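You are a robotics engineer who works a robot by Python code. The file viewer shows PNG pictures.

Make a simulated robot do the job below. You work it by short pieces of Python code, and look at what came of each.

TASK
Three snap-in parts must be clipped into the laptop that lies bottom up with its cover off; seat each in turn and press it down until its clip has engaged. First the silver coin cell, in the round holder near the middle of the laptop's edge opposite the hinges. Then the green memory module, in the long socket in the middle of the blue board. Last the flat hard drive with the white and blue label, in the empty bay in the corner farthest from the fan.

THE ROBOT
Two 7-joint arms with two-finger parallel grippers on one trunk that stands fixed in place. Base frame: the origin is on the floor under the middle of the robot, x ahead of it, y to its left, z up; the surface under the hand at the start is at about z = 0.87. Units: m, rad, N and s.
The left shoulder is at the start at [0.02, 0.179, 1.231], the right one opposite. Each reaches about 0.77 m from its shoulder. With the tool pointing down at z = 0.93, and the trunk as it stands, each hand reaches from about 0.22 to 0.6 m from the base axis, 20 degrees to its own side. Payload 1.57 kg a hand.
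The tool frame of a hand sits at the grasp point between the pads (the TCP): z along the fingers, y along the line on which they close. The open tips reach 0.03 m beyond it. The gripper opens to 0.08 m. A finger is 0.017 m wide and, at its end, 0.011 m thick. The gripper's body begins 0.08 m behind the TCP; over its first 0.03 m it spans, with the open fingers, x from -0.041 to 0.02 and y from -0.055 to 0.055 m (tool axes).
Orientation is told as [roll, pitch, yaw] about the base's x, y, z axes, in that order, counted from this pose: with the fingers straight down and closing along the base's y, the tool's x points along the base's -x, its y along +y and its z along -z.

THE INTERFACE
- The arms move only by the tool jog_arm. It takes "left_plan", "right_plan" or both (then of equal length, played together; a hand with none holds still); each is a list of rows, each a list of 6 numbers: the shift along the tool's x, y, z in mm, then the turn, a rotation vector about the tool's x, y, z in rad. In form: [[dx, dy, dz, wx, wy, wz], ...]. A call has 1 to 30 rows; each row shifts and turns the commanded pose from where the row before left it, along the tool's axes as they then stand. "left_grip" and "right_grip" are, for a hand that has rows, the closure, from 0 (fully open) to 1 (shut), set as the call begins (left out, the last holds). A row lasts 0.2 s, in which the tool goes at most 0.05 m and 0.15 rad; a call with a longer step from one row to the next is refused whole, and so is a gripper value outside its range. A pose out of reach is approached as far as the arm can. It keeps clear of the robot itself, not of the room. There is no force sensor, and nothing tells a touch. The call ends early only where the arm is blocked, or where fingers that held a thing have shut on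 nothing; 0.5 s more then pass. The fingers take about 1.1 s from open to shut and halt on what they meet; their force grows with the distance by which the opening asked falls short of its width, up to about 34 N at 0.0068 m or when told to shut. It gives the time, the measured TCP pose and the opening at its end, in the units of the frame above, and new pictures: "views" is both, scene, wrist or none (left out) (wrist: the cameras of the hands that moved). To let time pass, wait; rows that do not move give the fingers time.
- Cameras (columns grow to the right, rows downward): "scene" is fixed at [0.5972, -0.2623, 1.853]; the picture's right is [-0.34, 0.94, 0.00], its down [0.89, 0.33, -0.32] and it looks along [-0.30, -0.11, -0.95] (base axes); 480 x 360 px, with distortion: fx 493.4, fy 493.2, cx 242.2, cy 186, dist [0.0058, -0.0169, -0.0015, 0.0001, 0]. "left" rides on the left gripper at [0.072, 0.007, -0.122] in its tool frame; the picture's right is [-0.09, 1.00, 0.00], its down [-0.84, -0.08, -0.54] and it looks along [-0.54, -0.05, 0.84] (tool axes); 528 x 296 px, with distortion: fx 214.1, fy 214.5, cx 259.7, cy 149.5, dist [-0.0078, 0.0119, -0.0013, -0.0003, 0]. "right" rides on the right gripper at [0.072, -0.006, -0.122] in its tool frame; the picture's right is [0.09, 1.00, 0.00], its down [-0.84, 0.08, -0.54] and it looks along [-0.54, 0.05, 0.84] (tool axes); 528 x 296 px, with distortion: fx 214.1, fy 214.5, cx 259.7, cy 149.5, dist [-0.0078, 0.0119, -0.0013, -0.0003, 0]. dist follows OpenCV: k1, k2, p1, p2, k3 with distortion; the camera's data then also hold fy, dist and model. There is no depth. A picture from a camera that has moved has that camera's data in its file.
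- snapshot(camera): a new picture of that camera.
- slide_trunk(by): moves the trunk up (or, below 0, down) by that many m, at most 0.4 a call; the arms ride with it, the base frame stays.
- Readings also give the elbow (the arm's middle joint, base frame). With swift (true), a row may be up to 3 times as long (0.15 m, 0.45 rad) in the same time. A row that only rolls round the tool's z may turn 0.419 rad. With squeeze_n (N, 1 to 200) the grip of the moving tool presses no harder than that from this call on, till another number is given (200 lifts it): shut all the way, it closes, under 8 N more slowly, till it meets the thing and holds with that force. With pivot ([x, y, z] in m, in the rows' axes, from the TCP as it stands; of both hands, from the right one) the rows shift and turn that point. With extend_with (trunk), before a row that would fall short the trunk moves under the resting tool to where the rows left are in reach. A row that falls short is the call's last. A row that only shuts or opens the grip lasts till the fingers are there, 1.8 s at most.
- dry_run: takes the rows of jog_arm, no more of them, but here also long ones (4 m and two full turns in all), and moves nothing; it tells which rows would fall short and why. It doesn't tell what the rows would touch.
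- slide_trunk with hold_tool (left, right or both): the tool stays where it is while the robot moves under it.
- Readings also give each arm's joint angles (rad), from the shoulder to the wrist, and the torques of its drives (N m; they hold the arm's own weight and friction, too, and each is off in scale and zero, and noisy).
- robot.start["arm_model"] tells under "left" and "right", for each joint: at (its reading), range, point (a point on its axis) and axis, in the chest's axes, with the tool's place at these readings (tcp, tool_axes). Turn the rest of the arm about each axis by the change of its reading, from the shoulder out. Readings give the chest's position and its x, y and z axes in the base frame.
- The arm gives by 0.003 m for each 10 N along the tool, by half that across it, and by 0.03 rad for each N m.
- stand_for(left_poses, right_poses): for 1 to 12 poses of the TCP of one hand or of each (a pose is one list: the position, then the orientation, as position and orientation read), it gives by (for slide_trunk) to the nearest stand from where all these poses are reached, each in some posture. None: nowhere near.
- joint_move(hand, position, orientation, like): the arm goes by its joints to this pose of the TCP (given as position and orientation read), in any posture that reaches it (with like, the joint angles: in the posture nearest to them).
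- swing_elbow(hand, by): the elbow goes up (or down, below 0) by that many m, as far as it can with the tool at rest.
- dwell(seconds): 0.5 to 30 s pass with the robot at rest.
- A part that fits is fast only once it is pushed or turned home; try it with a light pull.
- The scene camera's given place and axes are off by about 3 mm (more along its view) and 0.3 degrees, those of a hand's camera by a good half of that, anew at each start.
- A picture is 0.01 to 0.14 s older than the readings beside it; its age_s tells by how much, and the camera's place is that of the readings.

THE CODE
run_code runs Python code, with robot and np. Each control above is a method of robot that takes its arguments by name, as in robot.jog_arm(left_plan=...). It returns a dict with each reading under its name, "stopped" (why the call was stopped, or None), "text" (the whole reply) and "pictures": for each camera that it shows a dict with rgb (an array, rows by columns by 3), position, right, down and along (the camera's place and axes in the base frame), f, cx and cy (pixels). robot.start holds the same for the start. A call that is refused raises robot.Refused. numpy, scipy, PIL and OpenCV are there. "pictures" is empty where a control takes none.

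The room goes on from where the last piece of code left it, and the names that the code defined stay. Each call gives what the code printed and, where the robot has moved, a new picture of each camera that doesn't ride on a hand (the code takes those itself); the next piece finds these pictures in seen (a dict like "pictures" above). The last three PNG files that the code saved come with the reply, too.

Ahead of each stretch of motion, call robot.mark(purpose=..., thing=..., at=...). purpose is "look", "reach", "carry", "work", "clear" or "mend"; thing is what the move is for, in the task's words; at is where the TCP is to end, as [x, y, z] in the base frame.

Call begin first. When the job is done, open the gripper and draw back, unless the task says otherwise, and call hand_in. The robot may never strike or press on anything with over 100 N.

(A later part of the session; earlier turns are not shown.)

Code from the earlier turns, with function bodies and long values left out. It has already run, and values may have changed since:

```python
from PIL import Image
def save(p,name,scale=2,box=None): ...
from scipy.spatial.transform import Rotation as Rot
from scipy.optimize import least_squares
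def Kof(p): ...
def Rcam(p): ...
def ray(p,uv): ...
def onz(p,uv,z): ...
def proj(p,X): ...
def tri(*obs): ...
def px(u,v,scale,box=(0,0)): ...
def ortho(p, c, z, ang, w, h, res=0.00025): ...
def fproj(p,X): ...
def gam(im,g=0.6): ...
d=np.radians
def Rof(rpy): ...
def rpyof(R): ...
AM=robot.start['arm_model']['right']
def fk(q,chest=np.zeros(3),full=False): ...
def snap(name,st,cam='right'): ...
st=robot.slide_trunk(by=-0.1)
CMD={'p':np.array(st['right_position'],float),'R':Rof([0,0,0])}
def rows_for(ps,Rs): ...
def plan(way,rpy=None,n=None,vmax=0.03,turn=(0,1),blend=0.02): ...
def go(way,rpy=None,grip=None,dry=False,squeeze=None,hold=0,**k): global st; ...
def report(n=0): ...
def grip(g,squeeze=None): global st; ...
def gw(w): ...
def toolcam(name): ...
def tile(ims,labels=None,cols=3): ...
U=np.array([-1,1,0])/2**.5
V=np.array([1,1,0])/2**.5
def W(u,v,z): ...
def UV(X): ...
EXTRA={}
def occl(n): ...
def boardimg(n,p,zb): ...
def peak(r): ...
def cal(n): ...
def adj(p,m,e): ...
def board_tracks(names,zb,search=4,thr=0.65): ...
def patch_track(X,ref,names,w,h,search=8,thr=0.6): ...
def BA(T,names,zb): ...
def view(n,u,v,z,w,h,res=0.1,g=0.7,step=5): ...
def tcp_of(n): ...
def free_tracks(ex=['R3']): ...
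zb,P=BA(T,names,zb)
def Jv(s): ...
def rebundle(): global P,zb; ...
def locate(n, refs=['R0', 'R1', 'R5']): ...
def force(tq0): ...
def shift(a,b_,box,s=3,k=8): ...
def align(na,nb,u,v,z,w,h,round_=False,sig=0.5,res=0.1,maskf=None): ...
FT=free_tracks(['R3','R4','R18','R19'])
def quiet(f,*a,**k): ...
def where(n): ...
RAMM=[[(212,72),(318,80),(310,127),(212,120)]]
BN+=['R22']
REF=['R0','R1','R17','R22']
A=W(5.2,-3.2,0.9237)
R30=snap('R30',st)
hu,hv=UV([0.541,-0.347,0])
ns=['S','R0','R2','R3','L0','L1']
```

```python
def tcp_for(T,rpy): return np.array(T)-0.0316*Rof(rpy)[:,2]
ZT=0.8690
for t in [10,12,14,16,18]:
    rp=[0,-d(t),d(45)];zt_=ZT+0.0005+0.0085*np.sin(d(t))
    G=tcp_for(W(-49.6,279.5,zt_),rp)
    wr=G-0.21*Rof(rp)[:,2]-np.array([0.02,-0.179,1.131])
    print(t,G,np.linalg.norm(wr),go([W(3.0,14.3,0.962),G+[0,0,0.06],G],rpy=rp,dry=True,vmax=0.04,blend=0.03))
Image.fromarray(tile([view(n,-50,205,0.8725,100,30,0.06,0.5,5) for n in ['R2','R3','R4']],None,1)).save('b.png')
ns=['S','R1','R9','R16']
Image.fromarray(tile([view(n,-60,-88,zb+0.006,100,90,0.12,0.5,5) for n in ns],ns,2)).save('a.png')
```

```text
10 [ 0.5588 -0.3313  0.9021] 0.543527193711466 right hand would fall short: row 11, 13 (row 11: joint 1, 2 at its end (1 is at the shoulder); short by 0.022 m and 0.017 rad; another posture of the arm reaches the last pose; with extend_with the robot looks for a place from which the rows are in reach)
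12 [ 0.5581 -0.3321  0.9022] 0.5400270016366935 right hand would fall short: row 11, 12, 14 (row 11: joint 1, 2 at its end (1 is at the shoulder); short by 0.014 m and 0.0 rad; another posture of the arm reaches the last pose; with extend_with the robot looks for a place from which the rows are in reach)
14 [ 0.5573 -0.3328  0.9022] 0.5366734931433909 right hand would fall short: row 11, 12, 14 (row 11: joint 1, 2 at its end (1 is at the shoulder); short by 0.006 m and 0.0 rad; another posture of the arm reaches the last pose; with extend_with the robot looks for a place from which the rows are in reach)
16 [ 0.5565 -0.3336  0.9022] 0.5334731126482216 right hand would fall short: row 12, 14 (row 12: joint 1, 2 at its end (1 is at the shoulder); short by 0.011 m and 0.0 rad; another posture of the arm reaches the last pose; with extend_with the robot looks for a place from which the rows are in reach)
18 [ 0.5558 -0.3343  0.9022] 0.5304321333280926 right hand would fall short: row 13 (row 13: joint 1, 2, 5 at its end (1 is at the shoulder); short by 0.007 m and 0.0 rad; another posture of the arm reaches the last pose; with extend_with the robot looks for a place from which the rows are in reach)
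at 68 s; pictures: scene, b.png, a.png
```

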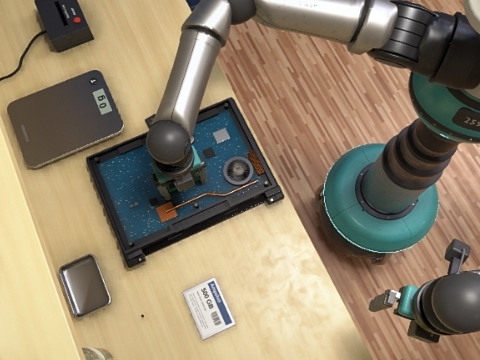

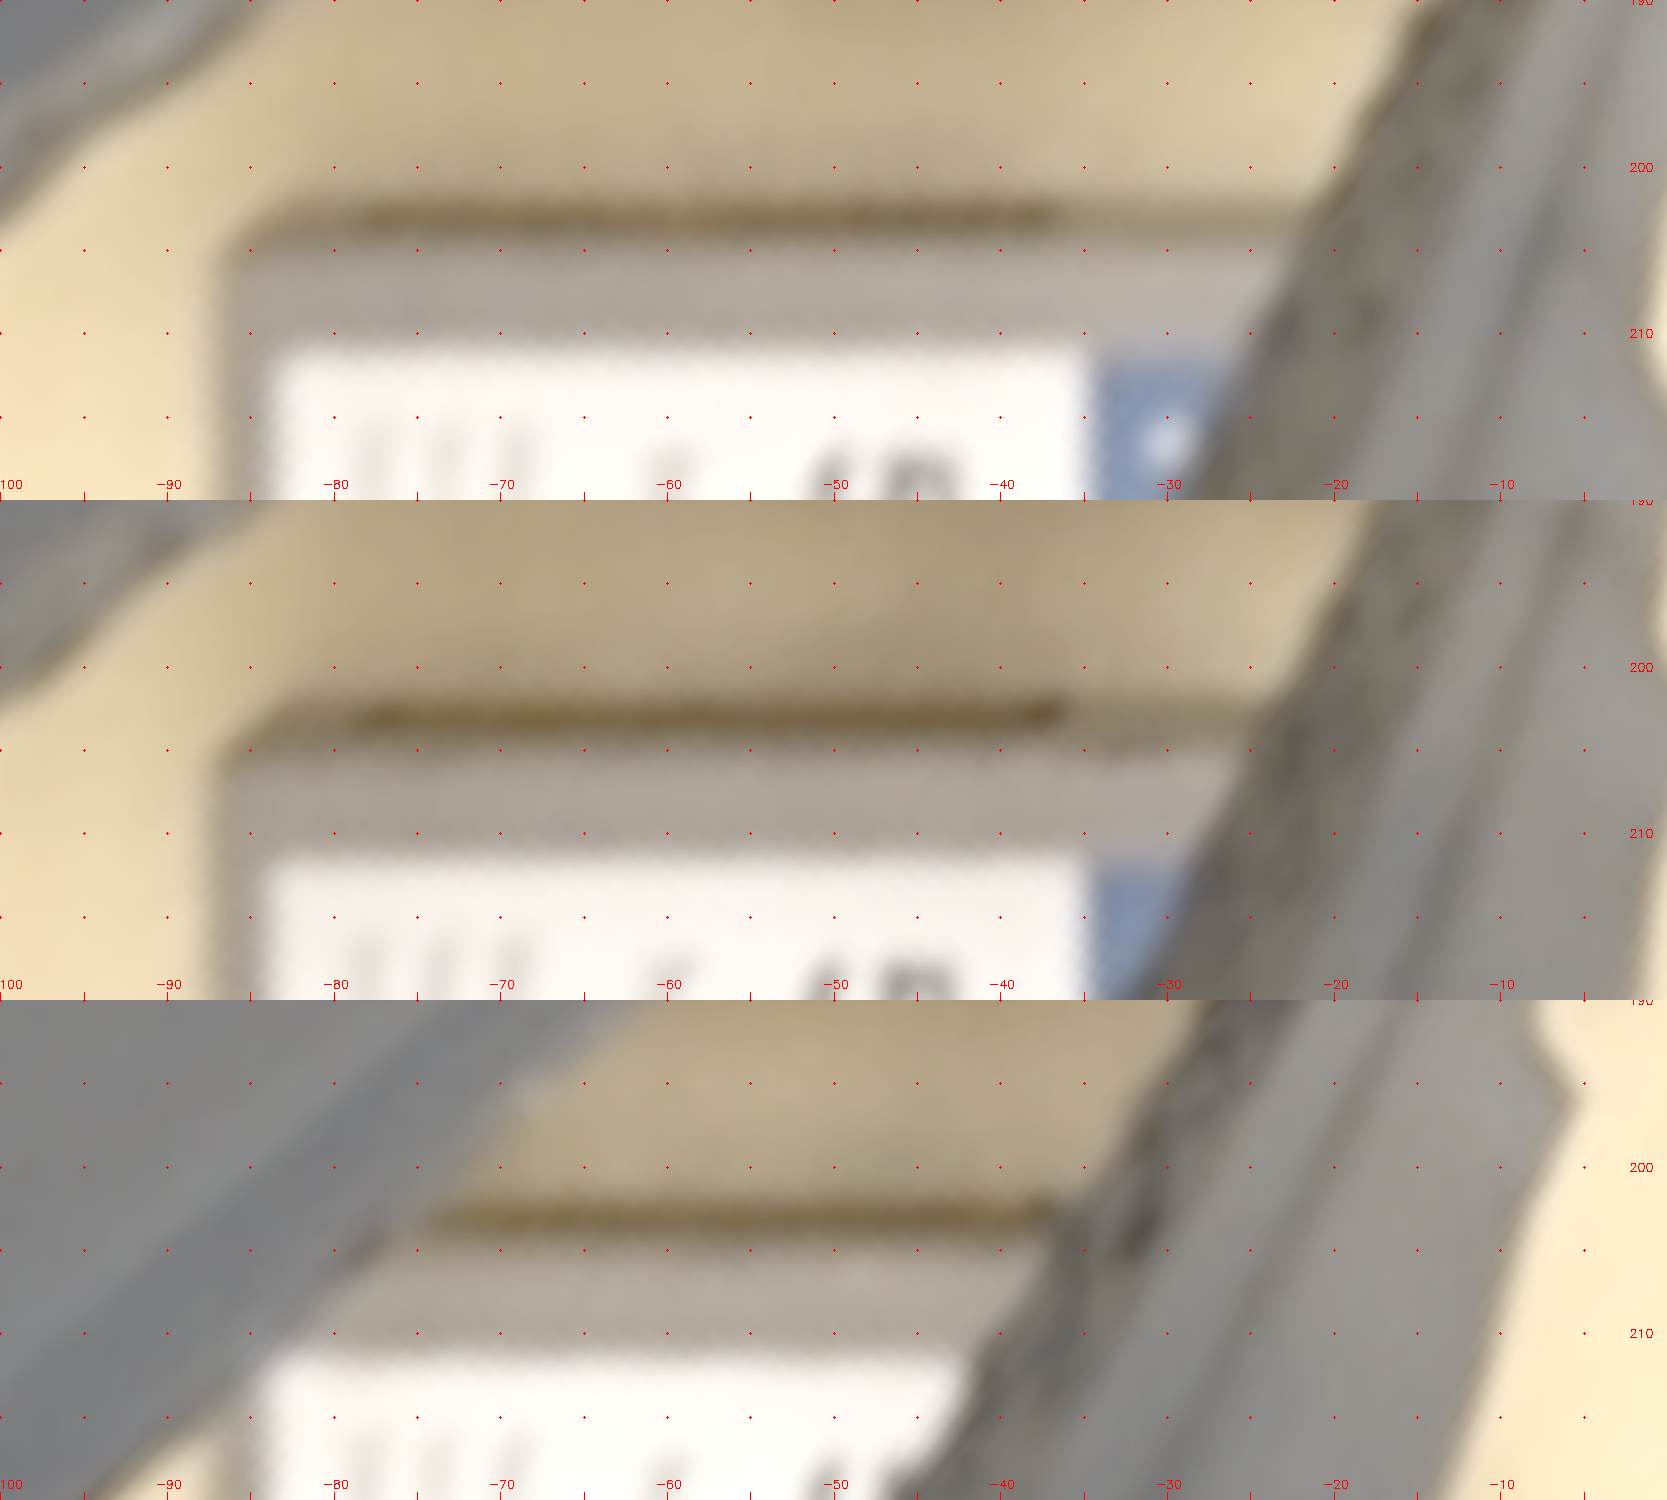

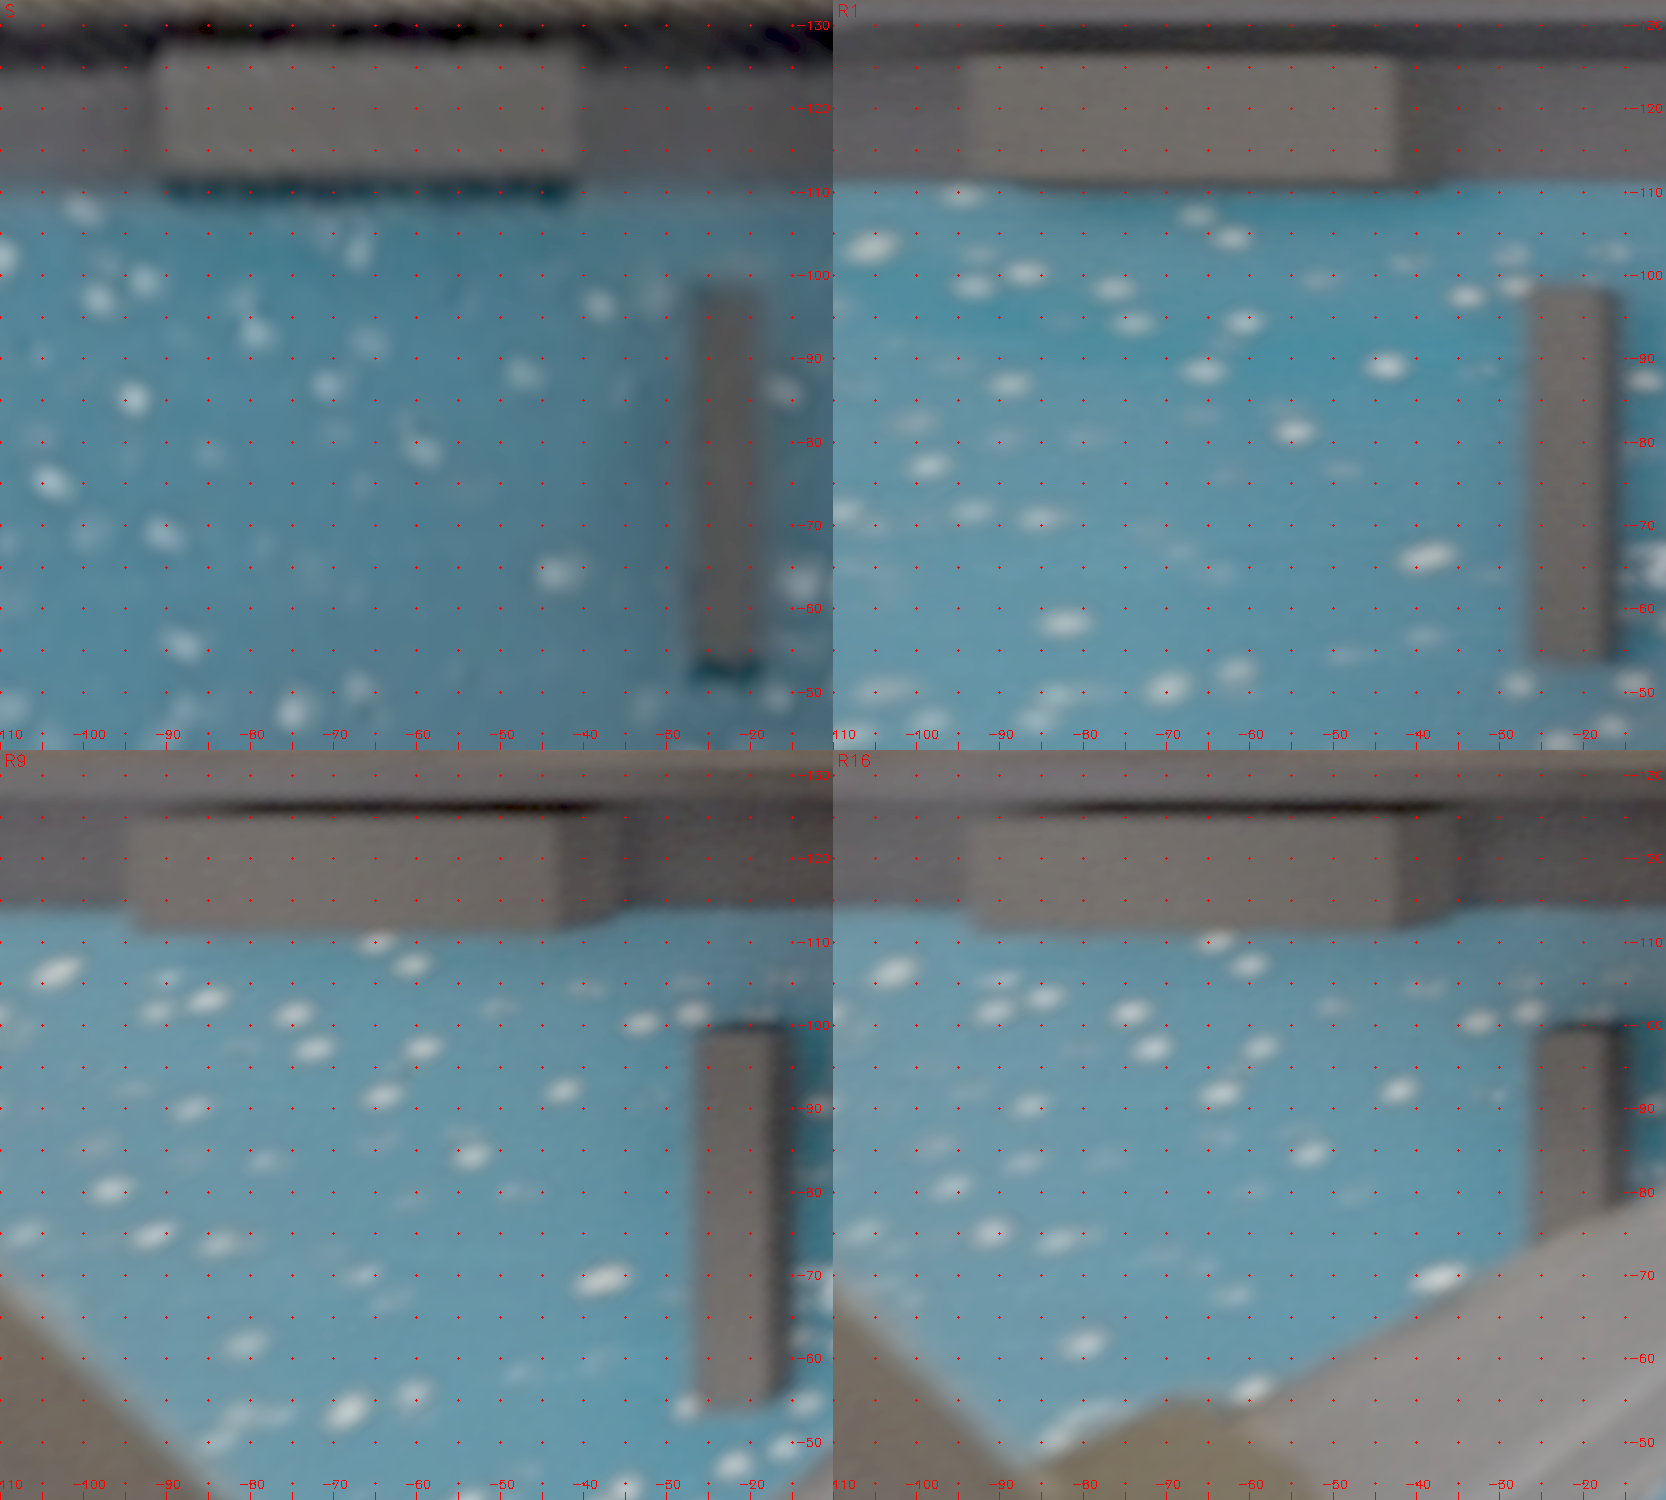

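```python
CH=np.array(st['chest position']);RG=np.array(AM['range'])
def ik(p,R,q0,j=None,val=None):
    def f(q):
        P_,Rt=fk(q,CH);r=np.r_[(P_-p)*100,Rot.from_matrix(R.T@Rt).as_rotvec()*30,(q-q0)*0.01]
        return r if j is None else np.r_[r,(q[j]-val)*1.0]
    s=least_squares(f,np.clip(q0,RG[:,0]+1e-3,RG[:,1]-1e-3),bounds=(RG[:,0],RG[:,1]));return s.x,np.linalg.norm(s.fun[:6])
qn=np.array(st['right_joint angles'])
qa,_=ik(W(3,14.3,0.965),Rof([0,0,d(45)]),qn);print(qa)
for t in [10,14]:
    rp=[0,-d(t),d(45)];G=tcp_for(W(-49.6,279.5,ZT+0.0005+0.0085*np.sin(d(t))),rp)
    q=qa.copy()
    for j1 in [-1.0,-0.6,-0.2,0.2,0.6,0.8,1.0,1.2,1.4]:
        q,e=ik(G+[0,0,0.04],Rof(rp),q,0,j1);q2,e2=ik(G,Rof(rp),q)
        path=np.array([fk(qa+(q-qa)*s,CH)[0] for s in np.linspace(0,1,11)])
        print(t,j1,np.round(q,2),round(e,3),round(e2,3),'elbow',fk(q,CH,True)[3][3],'z',path[:,2].min().round(3),path[:,2].max().round(3),path[5])
```

```text
[-0.3979  1.7497  0.3735  1.5586  1.736  -1.5431 -0.7324]
10 -1.0 [-1.15  2.57  0.52  0.86  2.54 -1.13 -0.87] 0.965 1.939 elbow [ 0.2599 -0.3262  1.2109] z 0.944 0.983 [ 0.4257 -0.4529  0.9828]
10 -0.6 [-1.15  2.57  0.52  0.86  2.54 -1.13 -0.87] 0.965 1.939 elbow [ 0.2599 -0.3262  1.2109] z 0.944 0.983 [ 0.4257 -0.4529  0.9828]
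10 -0.2 [-1.15  2.57  0.52  0.86  2.54 -1.13 -0.87] 0.965 1.939 elbow [ 0.2599 -0.3262  1.2109] z 0.944 0.983 [ 0.4257 -0.4529  0.9828]
10 0.2 [-1.15  2.57  0.52  0.86  2.54 -1.13 -0.87] 0.965 1.939 elbow [ 0.2599 -0.3262  1.2109] z 0.944 0.983 [ 0.4257 -0.4529  0.9828]
10 0.6 [-1.15  2.57  0.52  0.86  2.54 -1.13 -0.87] 0.965 1.939 elbow [ 0.2599 -0.3262  1.2109] z 0.944 0.983 [ 0.4257 -0.4529  0.9828]
10 0.8 [-1.15  2.57  0.52  0.86  2.54 -1.13 -0.87] 0.965 1.939 elbow [ 0.2599 -0.3262  1.2109] z 0.944 0.983 [ 0.4257 -0.4529  0.9828]
10 1.0 [-1.15  2.57  0.52  0.86  2.54 -1.13 -0.87] 0.965 1.939 elbow [ 0.2599 -0.3262  1.2109] z 0.944 0.983 [ 0.4257 -0.4529  0.9828]
10 1.2 [-1.15  2.57  0.52  0.86  2.54 -1.13 -0.87] 0.965 1.939 elbow [ 0.2599 -0.3262  1.2109] z 0.944 0.983 [ 0.4257 -0.4529  0.9828]
10 1.4 [-1.15  2.57  0.52  0.86  2.54 -1.13 -0.87] 0.965 1.939 elbow [ 0.2599 -0.3262  1.2109] z 0.944 0.983 [ 0.4257 -0.4529  0.9828]
14 -1.0 [-1.15  2.57  0.46  0.85  2.66 -1.1  -0.95] 0.209 1.23 elbow [ 0.2595 -0.3275  1.2098] z 0.943 0.978 [ 0.4246 -0.4499  0.978 ]
14 -0.6 [-1.15  2.57  0.46  0.85  2.66 -1.1  -0.95] 0.209 1.23 elbow [ 0.2595 -0.3275  1.2098] z 0.943 0.978 [ 0.4246 -0.4499  0.978 ]
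14 -0.2 [-1.15  2.57  0.46  0.85  2.66 -1.1  -0.95] 0.209 1.23 elbow [ 0.2595 -0.3275  1.2098] z 0.943 0.978 [ 0.4246 -0.4499  0.978 ]
14 0.2 [-1.15  2.57  0.46  0.85  2.66 -1.1  -0.95] 0.209 1.23 elbow [ 0.2595 -0.3275  1.2098] z 0.943 0.978 [ 0.4246 -0.4499  0.978 ]
14 0.6 [-1.15  2.57  0.46  0.85  2.66 -1.1  -0.95] 0.209 1.23 elbow [ 0.2595 -0.3275  1.2098] z 0.943 0.978 [ 0.4246 -0.4499  0.978 ]
14 0.8 [-1.15  2.57  0.46  0.85  2.66 -1.1  -0.95] 0.209 1.23 elbow [ 0.2595 -0.3275  1.2098] z 0.943 0.978 [ 0.4246 -0.4499  0.978 ]
14 1.0 [-1.15  2.57  0.46  0.85  2.66 -1.1  -0.95] 0.209 1.23 elbow [ 0.2595 -0.3275  1.2098] z 0.943 0.978 [ 0.4246 -0.4499  0.978 ]
14 1.2 [-1.15  2.57  0.46  0.85  2.66 -1.1  -0.95] 0.212 1.23 elbow [ 0.2595 -0.3275  1.2099] z 0.943 0.978 [ 0.4246 -0.4498  0.978 ]
14 1.4 [-1.15  2.57  0.46  0.85  2.66 -1.1  -0.95] 0.229 1.23 elbow [ 0.2593 -0.3275  1.2102] z 0.943 0.978 [ 0.4245 -0.4496  0.9779]
at 68 s; pictures: none, as the robot has not moved
```

```python
for t in [10,14]:
    rp=[0,-d(t),d(45)];G=tcp_for(W(-49.6,279.5,ZT+0.0005+0.0085*np.sin(d(t))),rp)
    q=np.array([1.4,0.6,-1.2,0.75,1.4,-1.3,-0.6])
    for j3 in [-1.6,-1.2,-0.8,-0.4,0]:
        q,e=ik(G+[0,0,0.04],Rof(rp),q,2,j3);q2,e2=ik(G,Rof(rp),q)
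        path=np.array([fk(qa+(q-qa)*s,CH)[0] for s in np.linspace(0,1,11)])
        print(t,j3,np.round(q,2),round(e,3),round(e2,3),'elbow',fk(q,CH,True)[3][3],'z',path[:,2].min().round(3),path[:,2].max().round(3),path[5],np.round(rpyof(fk((q+qa)/2,CH)[1]),2))
q=qa.copy()
for j1 in np.arange(-0.4,1.6,0.2):
    q,e=ik(W(3,14.3,0.965),Rof([0,0,d(45)]),q,0,j1);print(np.round(q,2),round(e,3),fk(q,CH,True)[3][3])
q=np.array([0.4,1.2,-0.3,1.56,1.2,-1.6,-0.7])
for j2 in [1.4,1.3,1.2,1.1,1.0]:
    q,e=ik(W(3,14.3,0.965),Rof([0,0,d(45)]),q,1,j2);print(np.round(q,2),round(e,3),fk(q,CH,True)[3][3])
print(st['right_elbow'])
```

```text
10 -1.6 [ 1.62  0.68 -1.6   0.73  1.71 -1.47 -0.74] 0.0 0.0 elbow [ 0.2634 -0.3411  1.1413] z 0.818 0.965 [ 0.3744 -0.4429  0.8245] [ 0.35 -0.25  0.45]
10 -1.2 [ 1.47  0.66 -1.2   0.73  1.4  -1.59 -0.75] 0.0 0.0 elbow [ 0.2653 -0.338   1.1175] z 0.832 0.965 [ 0.3742 -0.474   0.8408] [ 0.25 -0.24  0.45]
10 -0.8 [ 1.35  0.6  -0.8   0.73  1.08 -1.71 -0.79] 0.0 0.0 elbow [ 0.2699 -0.3269  1.0951] z 0.844 0.965 [ 0.3732 -0.5013  0.854 ] [ 0.17 -0.23  0.45]
10 -0.4 [ 1.27  0.49 -0.4   0.73  0.71 -1.82 -0.88] 0.0 0.0 elbow [ 0.2773 -0.3075  1.0771] z 0.852 0.965 [ 0.3721 -0.5284  0.8651] [ 0.08 -0.23  0.45]
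10 0 [ 1.23  0.36 -0.    0.73  0.29 -1.89 -1.01] 0.0 0.0 elbow [ 0.2869 -0.2807  1.0677] z 0.855 0.965 [ 0.3707 -0.5591  0.8759] [-0.02 -0.24  0.43]
14 -1.6 [ 1.61  0.75 -1.6   0.82  1.76 -1.41 -0.73] 0.0 0.0 elbow [ 0.2514 -0.3579  1.1399] z 0.83 0.965 [ 0.3781 -0.4441  0.8366] [ 0.32 -0.28  0.46]
14 -1.2 [ 1.45  0.73 -1.2   0.82  1.47 -1.54 -0.73] 0.0 0.0 elbow [ 0.2535 -0.3546  1.1134] z 0.844 0.965 [ 0.3766 -0.4732  0.852 ] [ 0.23 -0.26  0.46]
14 -0.8 [ 1.31  0.66 -0.8   0.82  1.16 -1.67 -0.76] 0.0 0.0 elbow [ 0.2587 -0.3428  1.0881] z 0.854 0.965 [ 0.3747 -0.4979  0.8642] [ 0.15 -0.25  0.46]
14 -0.4 [ 1.21  0.55 -0.4   0.82  0.81 -1.8  -0.85] 0.0 0.0 elbow [ 0.2674 -0.3214  1.0667] z 0.861 0.965 [ 0.373  -0.5222  0.8737] [ 0.07 -0.25  0.47]
14 0 [ 1.18  0.39 -0.    0.82  0.39 -1.89 -0.99] 0.0 0.0 elbow [ 0.2794 -0.2907  1.0545] z 0.864 0.965 [ 0.3717 -0.5506  0.8828] [-0.02 -0.25  0.46]
[-0.4   1.75  0.38  1.56  1.73 -1.54 -0.73] 0.0 [ 0.0681 -0.4642  1.1776]
[-0.25  1.96  0.    1.56  1.96 -1.32 -0.8 ] 0.006 [ 0.0752 -0.4487  1.231 ]
[-0.25  1.96  0.    1.56  1.96 -1.32 -0.8 ] 0.028 [ 0.0748 -0.4489  1.2307]
[-0.25  1.96  0.    1.56  1.96 -1.32 -0.79] 0.051 [ 0.0744 -0.4491  1.2303]
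[-0.25  1.96  0.    1.56  1.96 -1.33 -0.79] 0.073 [ 0.074  -0.4494  1.2298]
[-0.24  1.95  0.    1.56  1.95 -1.33 -0.79] 0.096 [ 0.0736 -0.4496  1.2294]
[-0.24  1.95  0.    1.56  1.95 -1.33 -0.79] 0.119 [ 0.0732 -0.4499  1.2289]
[-0.24  1.95  0.    1.57  1.95 -1.33 -0.79] 0.142 [ 0.0728 -0.4501  1.2284]
[-0.24  1.95  0.    1.57  1.95 -1.33 -0.79] 0.166 [ 0.0724 -0.4504  1.2279]
[-0.23  1.94  0.    1.57  1.94 -1.33 -0.79] 0.19 [ 0.0719 -0.4506  1.2274]
[ 0.69  1.4  -0.4   1.56  1.43 -1.86 -0.73] 0.0 [ 0.0784 -0.4645  1.101 ]
[ 0.56  1.3  -0.16  1.56  1.32 -1.97 -0.75] 0.0 [ 0.0872 -0.4588  1.0762]
[ 0.55  1.27 -0.11  1.56  1.28 -2.01 -0.76] 0.003 [ 0.0904 -0.4565  1.0688]
[ 0.55  1.27 -0.11  1.56  1.28 -2.01 -0.76] 0.006 [ 0.0904 -0.4564  1.0687]
[ 0.54  1.27 -0.11  1.56  1.28 -2.01 -0.76] 0.01 [ 0.0905 -0.4564  1.0687]
[0.0725, -0.4621, 1.1705]
at 68 s; pictures: none, as the robot has not moved
```

```python
for t in [12,15,18]:
  rp=[0,-d(t),d(45)];G=tcp_for(W(-49.6,279.5,ZT+0.0005+0.0085*np.sin(d(t))),rp)
  for dz in [0.04,0.07,0.10,0.13]:
    q,e=ik(G+[0,0,dz],Rof(rp),np.array([-1.05,2.4,0.8,0.8,2.2,-1.2,-0.8]),0,-1.08)
    print(t,dz,np.round(q,2),round(e,3),go([W(3.0,14.3,0.975),G+[0,0,0.03+dz],G+[0,0,dz]],rpy=rp,dry=True,n=20,blend=0.01)[:130])
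```

```text
12 0.04 [-1.15  2.57  0.49  0.85  2.6  -1.12 -0.91] 0.577 right hand would fall short: row 17 (row 17: joint 1, 2 at its end (1 is at the shoulder); short by 0.005 m and 0.0 rad; another p
12 0.07 [-1.15  2.57  0.59  0.77  2.53 -1.23 -0.9 ] 0.131 every row is in reach
12 0.1 [-1.14  2.57  0.68  0.71  2.45 -1.33 -0.88] 0.008 every row is in reach
12 0.13 [-1.15  2.57  0.84  0.63  2.33 -1.45 -0.87] 0.012 every row is in reach
15 0.04 [-1.15  2.57  0.44  0.84  2.7  -1.09 -0.98] 0.033 every row is in reach
15 0.07 [-1.11  2.57  0.47  0.82  2.67 -1.16 -0.96] 0.003 every row is in reach
15 0.1 [-1.08  2.56  0.53  0.78  2.6  -1.25 -0.93] 0.0 every row is in reach
15 0.13 [-1.08  2.55  0.67  0.71  2.49 -1.36 -0.9 ] 0.0 every row is in reach
18 0.04 [-1.11  2.57  0.34  0.89  2.83 -1.03 -1.05] 0.003 every row is in reach
18 0.07 [-1.08  2.53  0.45  0.87  2.7  -1.11 -0.98] 0.0 every row is in reach
18 0.1 [-1.08  2.49  0.64  0.84  2.52 -1.22 -0.9 ] 0.0 every row is in reach
18 0.13 [-1.08  2.48  0.77  0.78  2.41 -1.32 -0.87] 0.0 every row is in reach
at 74 s; pictures: scene
```

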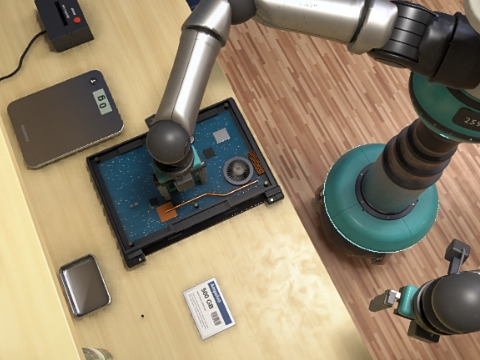

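```python
TL=d(17);rpG=[0,-TL,d(45)];rpB=[0,-TL,d(-45)];DZ=np.array([0,0,0.08])
hz=0.0005+0.0085*np.sin(TL)
G=tcp_for(W(-49.6,279.5,ZT+hz),rpG);B=tcp_for(W(-104.2,-68.2,zb+hz),rpB);print(G,B)
up=np.array([0,0,1.])
ps=[W(3,14.3,0.96),G+DZ+up*0.025,G+DZ,G+DZ+up*0.065]+[G+(B-G)*s+DZ+up*0.06 for s in(.25,.5,.75)]+[B+DZ+up*0.05,B+DZ,B+DZ+up*0.03,W(-78,-68,0.94)+DZ,W(-78,-68,0.905)+DZ]
Rs=[Rof([0,0,d(45)])]+[Rof(rpG)]*3+[Rof([0,-TL,d(a)]) for a in(22.5,0,-22.5)]+[Rof(rpB)]*3+[Rof([0,0,d(-45)])]*2
txt=robot.dry_run(right_plan=rows_for(ps,Rs))['text'];print(txt)
way=[W(3,14.3,0.965),G+DZ+up*0.028]
txt2=go(way,rpy=rpG,dry=True,vmax=0.04,blend=0.03,turn=(0.15,1));print(txt2)
if 'every' in txt and 'every' in txt2:
    robot.mark(purpose='clear',thing='green memory module',at=list(W(3,14.3,0.96)))
    grip(0,squeeze=30)
    robot.mark(purpose='reach',thing='flat hard drive',at=list(G))
    go(way,rpy=rpG,vmax=0.04,blend=0.03,turn=(0.15,1))
    R31=snap('R31',st);save(R31,'r.png',3)
```

```text
[ 0.5562 -0.334   0.9022] [ 0.3489 -0.6054  0.9197]
every row is in reach
every row is in reach
t 76.8 rows 1 stopped None cmd [ 0.338  -0.4778  0.92  ] pos [0.3378, -0.4766, 0.9178] err mm [-0.2  1.2 -2.2] rpy [0.003, -0.001, 0.782] gap 0.0797 
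   tq [5.97, 15.18, 5.88, -0.52, -0.07, -0.08, 0.0] q [-0.506, 1.74, 0.342, 1.567, 1.724, -1.407, -0.728] chest [-0.0001, -0.0004, 1.1309]
t 79.7 rows 12 stopped None cmd [ 0.5562 -0.334   1.0102] pos [0.5552, -0.3337, 1.0105] err mm [-1.   0.3  0.3] rpy [0.001, -0.296, 0.786] gap 0.0797 
   tq [12.56, 4.63, 3.81, -1.86, 0.11, 0.23, 0.01] q [-1.121, 2.464, 0.799, 0.808, 2.37, -1.293, -0.857] chest [-0.0001, -0.0005, 1.1309]
at 80 s; pictures: scene, r.png
```

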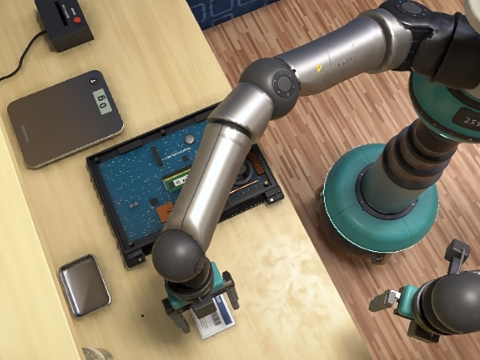

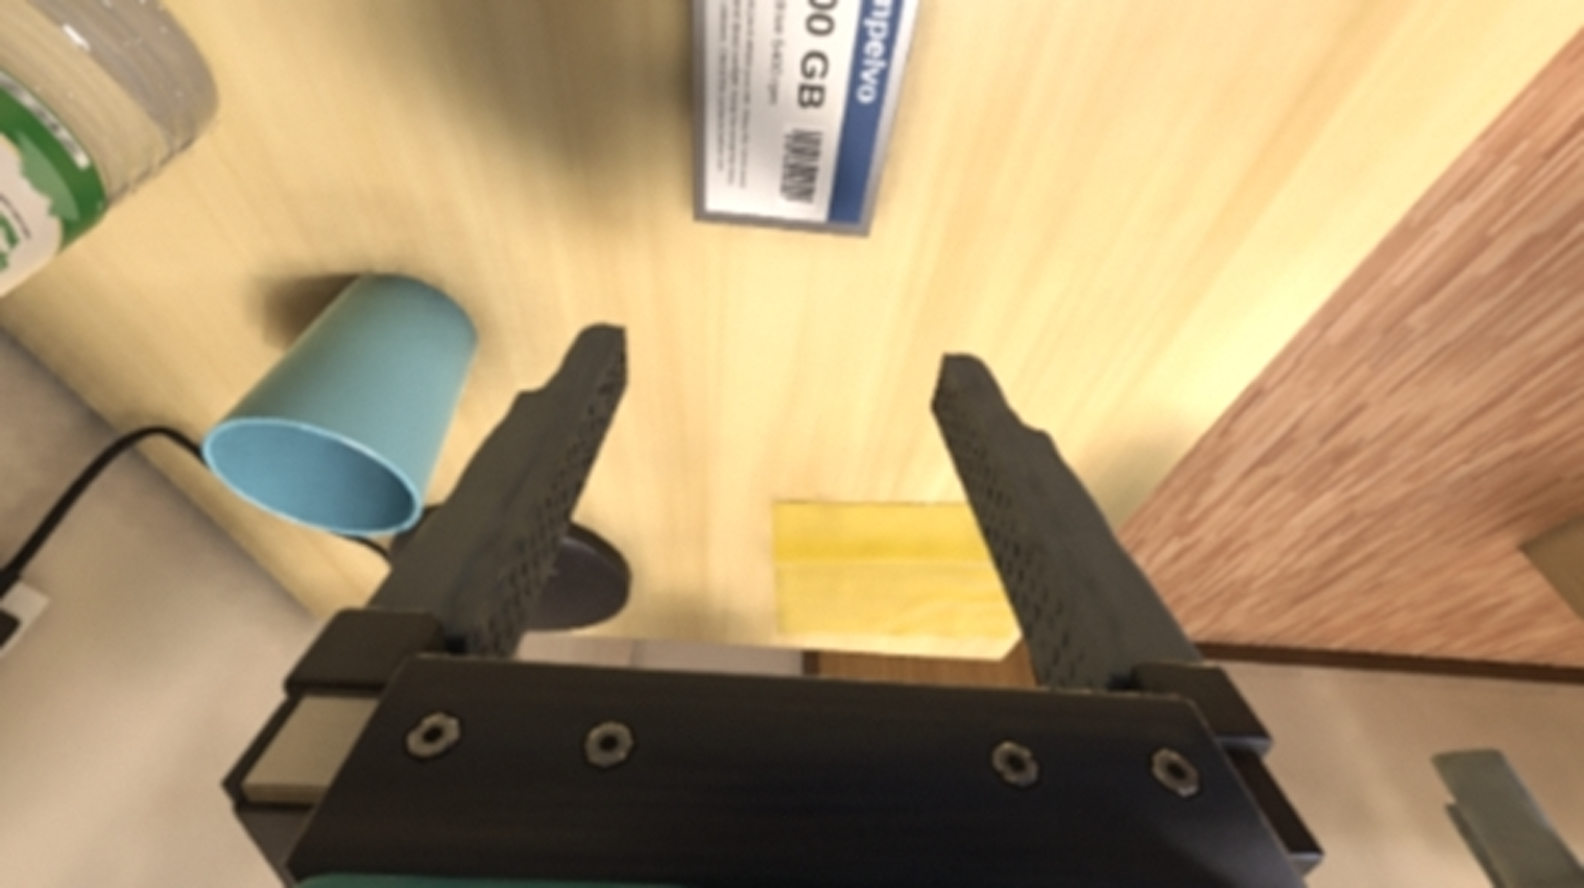

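```python
st=robot.slide_trunk(by=-0.08);CMD['p']=CMD['p']-DZ;report()
R32=snap('R32',st);save(R32,'r.png',3)
p_,R_=where('R32');where('R31')
ns=['R32','R31','L1']
Image.fromarray(tile([view(n,-50,253,0.8759,90,120,0.14,0.7,5) for n in ns],ns,3)).save('b.png')
align('L1','R32',-50,255,0.8759,66,70,sig=1)
print(go([G],dry=True))
```

```text
t 81.2 rows 0 stopped None cmd [ 0.5562 -0.334   0.9302] pos [0.5582, -0.3325, 0.9331] err mm [2.  1.5 2.9] rpy [-0.001, -0.296, 0.786] gap 0.0797 
   tq [11.85, 5.43, 3.69, -1.83, 0.17, 0.24, -0.02] q [-1.122, 2.464, 0.81, 0.805, 2.363, -1.297, -0.853] chest [-0.0006, 0.0003, 1.0517]
R32 [ 0.5574 -0.3348  0.9332] [-51.0022 279.8535] [-0.001  -0.2988  0.7889]
R31 [ 0.5562 -0.3362  1.0099] [-51.2327 277.9486] [-0.0004 -0.2971  0.7873]
L1 R32 cc 0.914 du,dv [-0.5   1.41] deg -0.26
every row is in reach
at 81 s; pictures: scene, r.png, b.png
```

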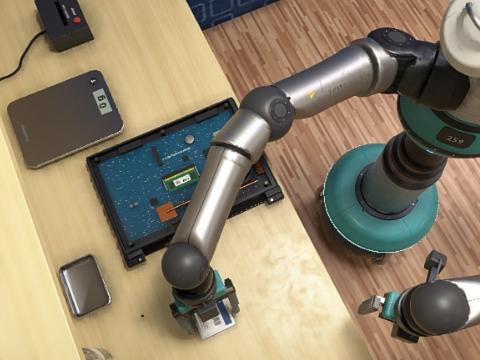

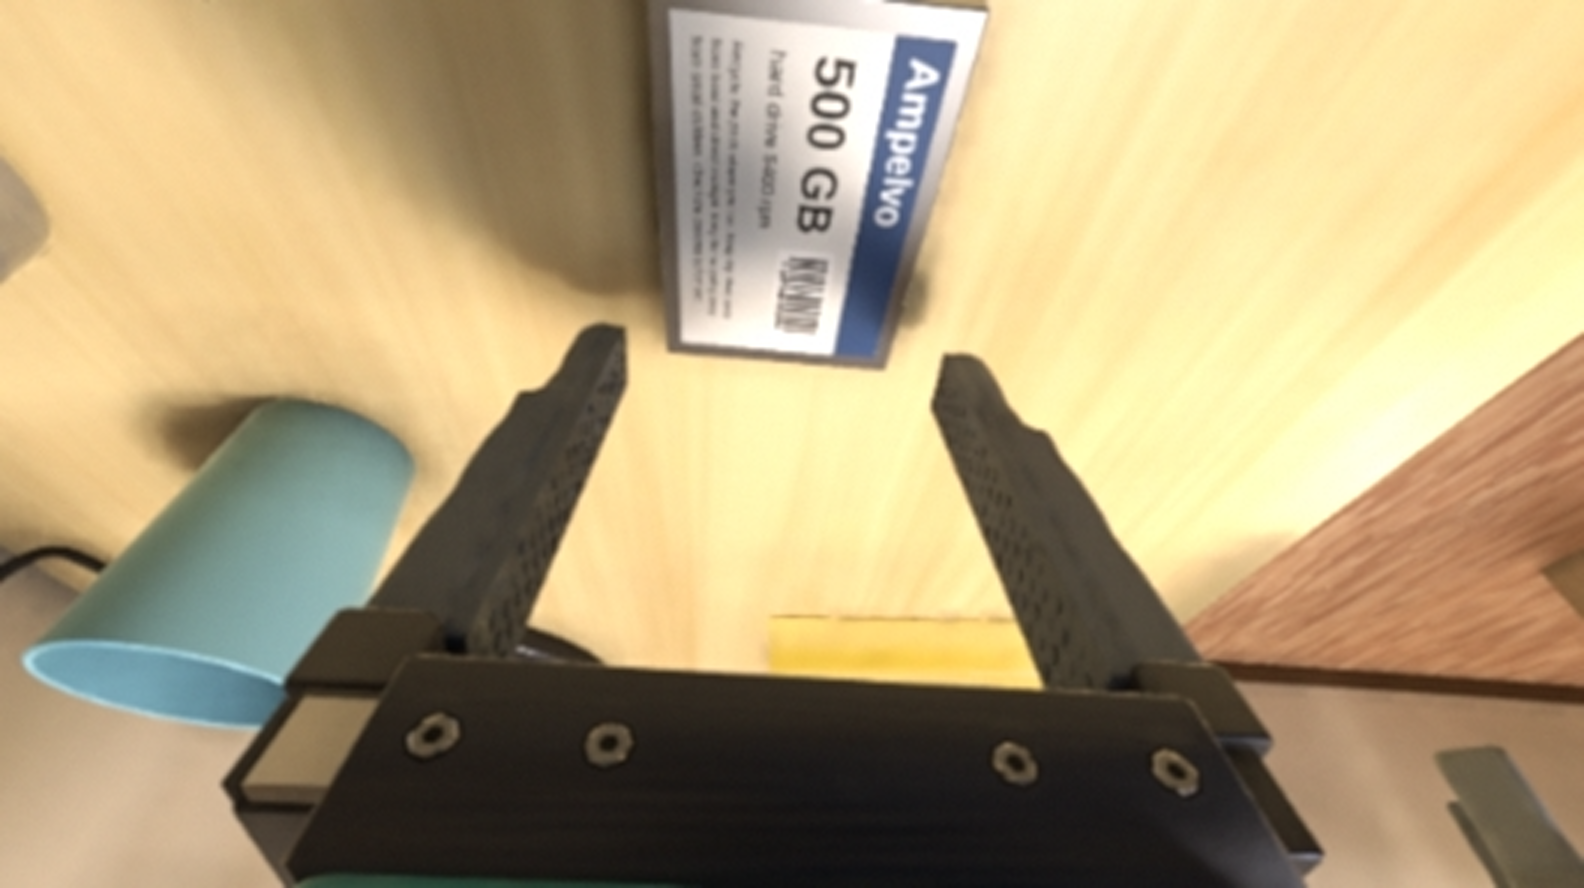

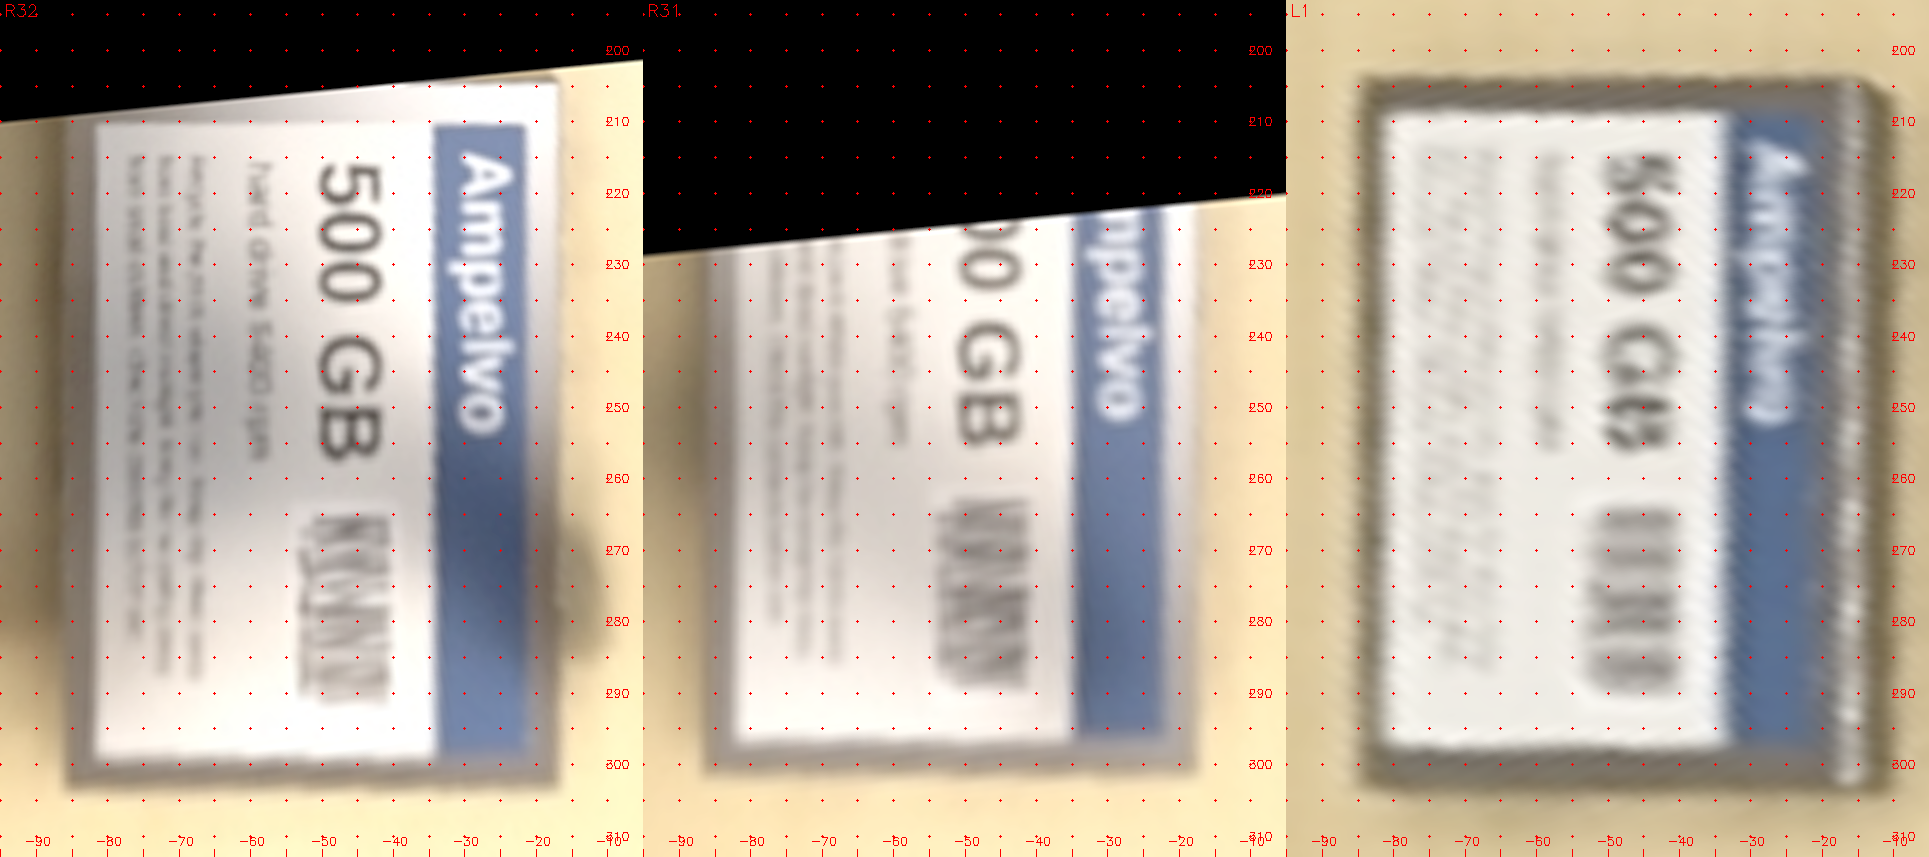

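```python
def hdd_tracks(ex):
    F=[]
    for u_,v_,ns in[(-44,226,['S','L0','L1','R0']),(-40,248,['S','L0','L1','R0','R31']),(-42,286,['L0','L1','R31']),(-62,224,['R2','R3','L1'])]:
        F.append(patch_track(W(u_,v_,0.8759),'R32',ns+ex,26,24,4))
    return F
FT0=FT[:3];FT=FT0+hdd_tracks([]);print([list(f[1]) for f in FT[3:]])
BN+=['R31','R32'];quiet(rebundle);print(zb,P[-4:]);p_,R_=where('R32')
tq0=np.array(st['right_joint torques'])
G2=G+U*(-0.0003)+V*0.001
go([G2],n=5);force(tq0)
R33=snap('R33',st);save(R33,'r.png',3)
FT=FT0+hdd_tracks(['R33']);BN+=['R33'];quiet(rebundle);print(zb,P[-4:]);p_,R_=where('R33')
Image.fromarray(tile([view(n,-50,250,P[-3,2],110,125,0.14,0.7,5) for n in ['R32','R33']],None,2)).save('b.png')
```

```text
[['R32', 'S', 'L0', 'L1', 'R0'], ['R32', 'S', 'L0', 'L1', 'R0', 'R31'], ['R32', 'L0', 'L1', 'R31'], ['R32', 'L1']]
0.8866909407674803 [[ 0.5198 -0.3621  0.8762]
 [ 0.5325 -0.3437  0.8761]
 [ 0.5607 -0.3184  0.876 ]
 [ 0.531  -0.3763  0.8765]]
R32 [ 0.5566 -0.3352  0.9327] [-50.7856 278.9319] [-0.0009 -0.2983  0.7889]
t 82.5 rows 5 stopped None cmd [ 0.5571 -0.3335  0.9022] pos [0.557, -0.3345, 0.9025] err mm [-0.1 -1.   0.3] rpy [-0.001, -0.296, 0.786] gap 0.0797 
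   tq [12.06, 4.24, 4.08, -1.91, 0.16, 0.26, -0.05] q [-1.166, 2.445, 0.808, 0.846, 2.354, -1.227, -0.85] chest [-0.0007, 0.0003, 1.0516]
force on tip [ 0.3  0.4 -0.9]
0.8865550637833076 [[ 0.5207 -0.3615  0.8761]
 [ 0.5334 -0.3431  0.8761]
 [ 0.5616 -0.3178  0.8763]
 [ 0.532  -0.3758  0.8765]]
R33 [ 0.5564 -0.3356  0.904 ] [-50.9313 278.5641] [-0.0019 -0.2972  0.788 ]
at 83 s; pictures: scene, r.png, b.png
```

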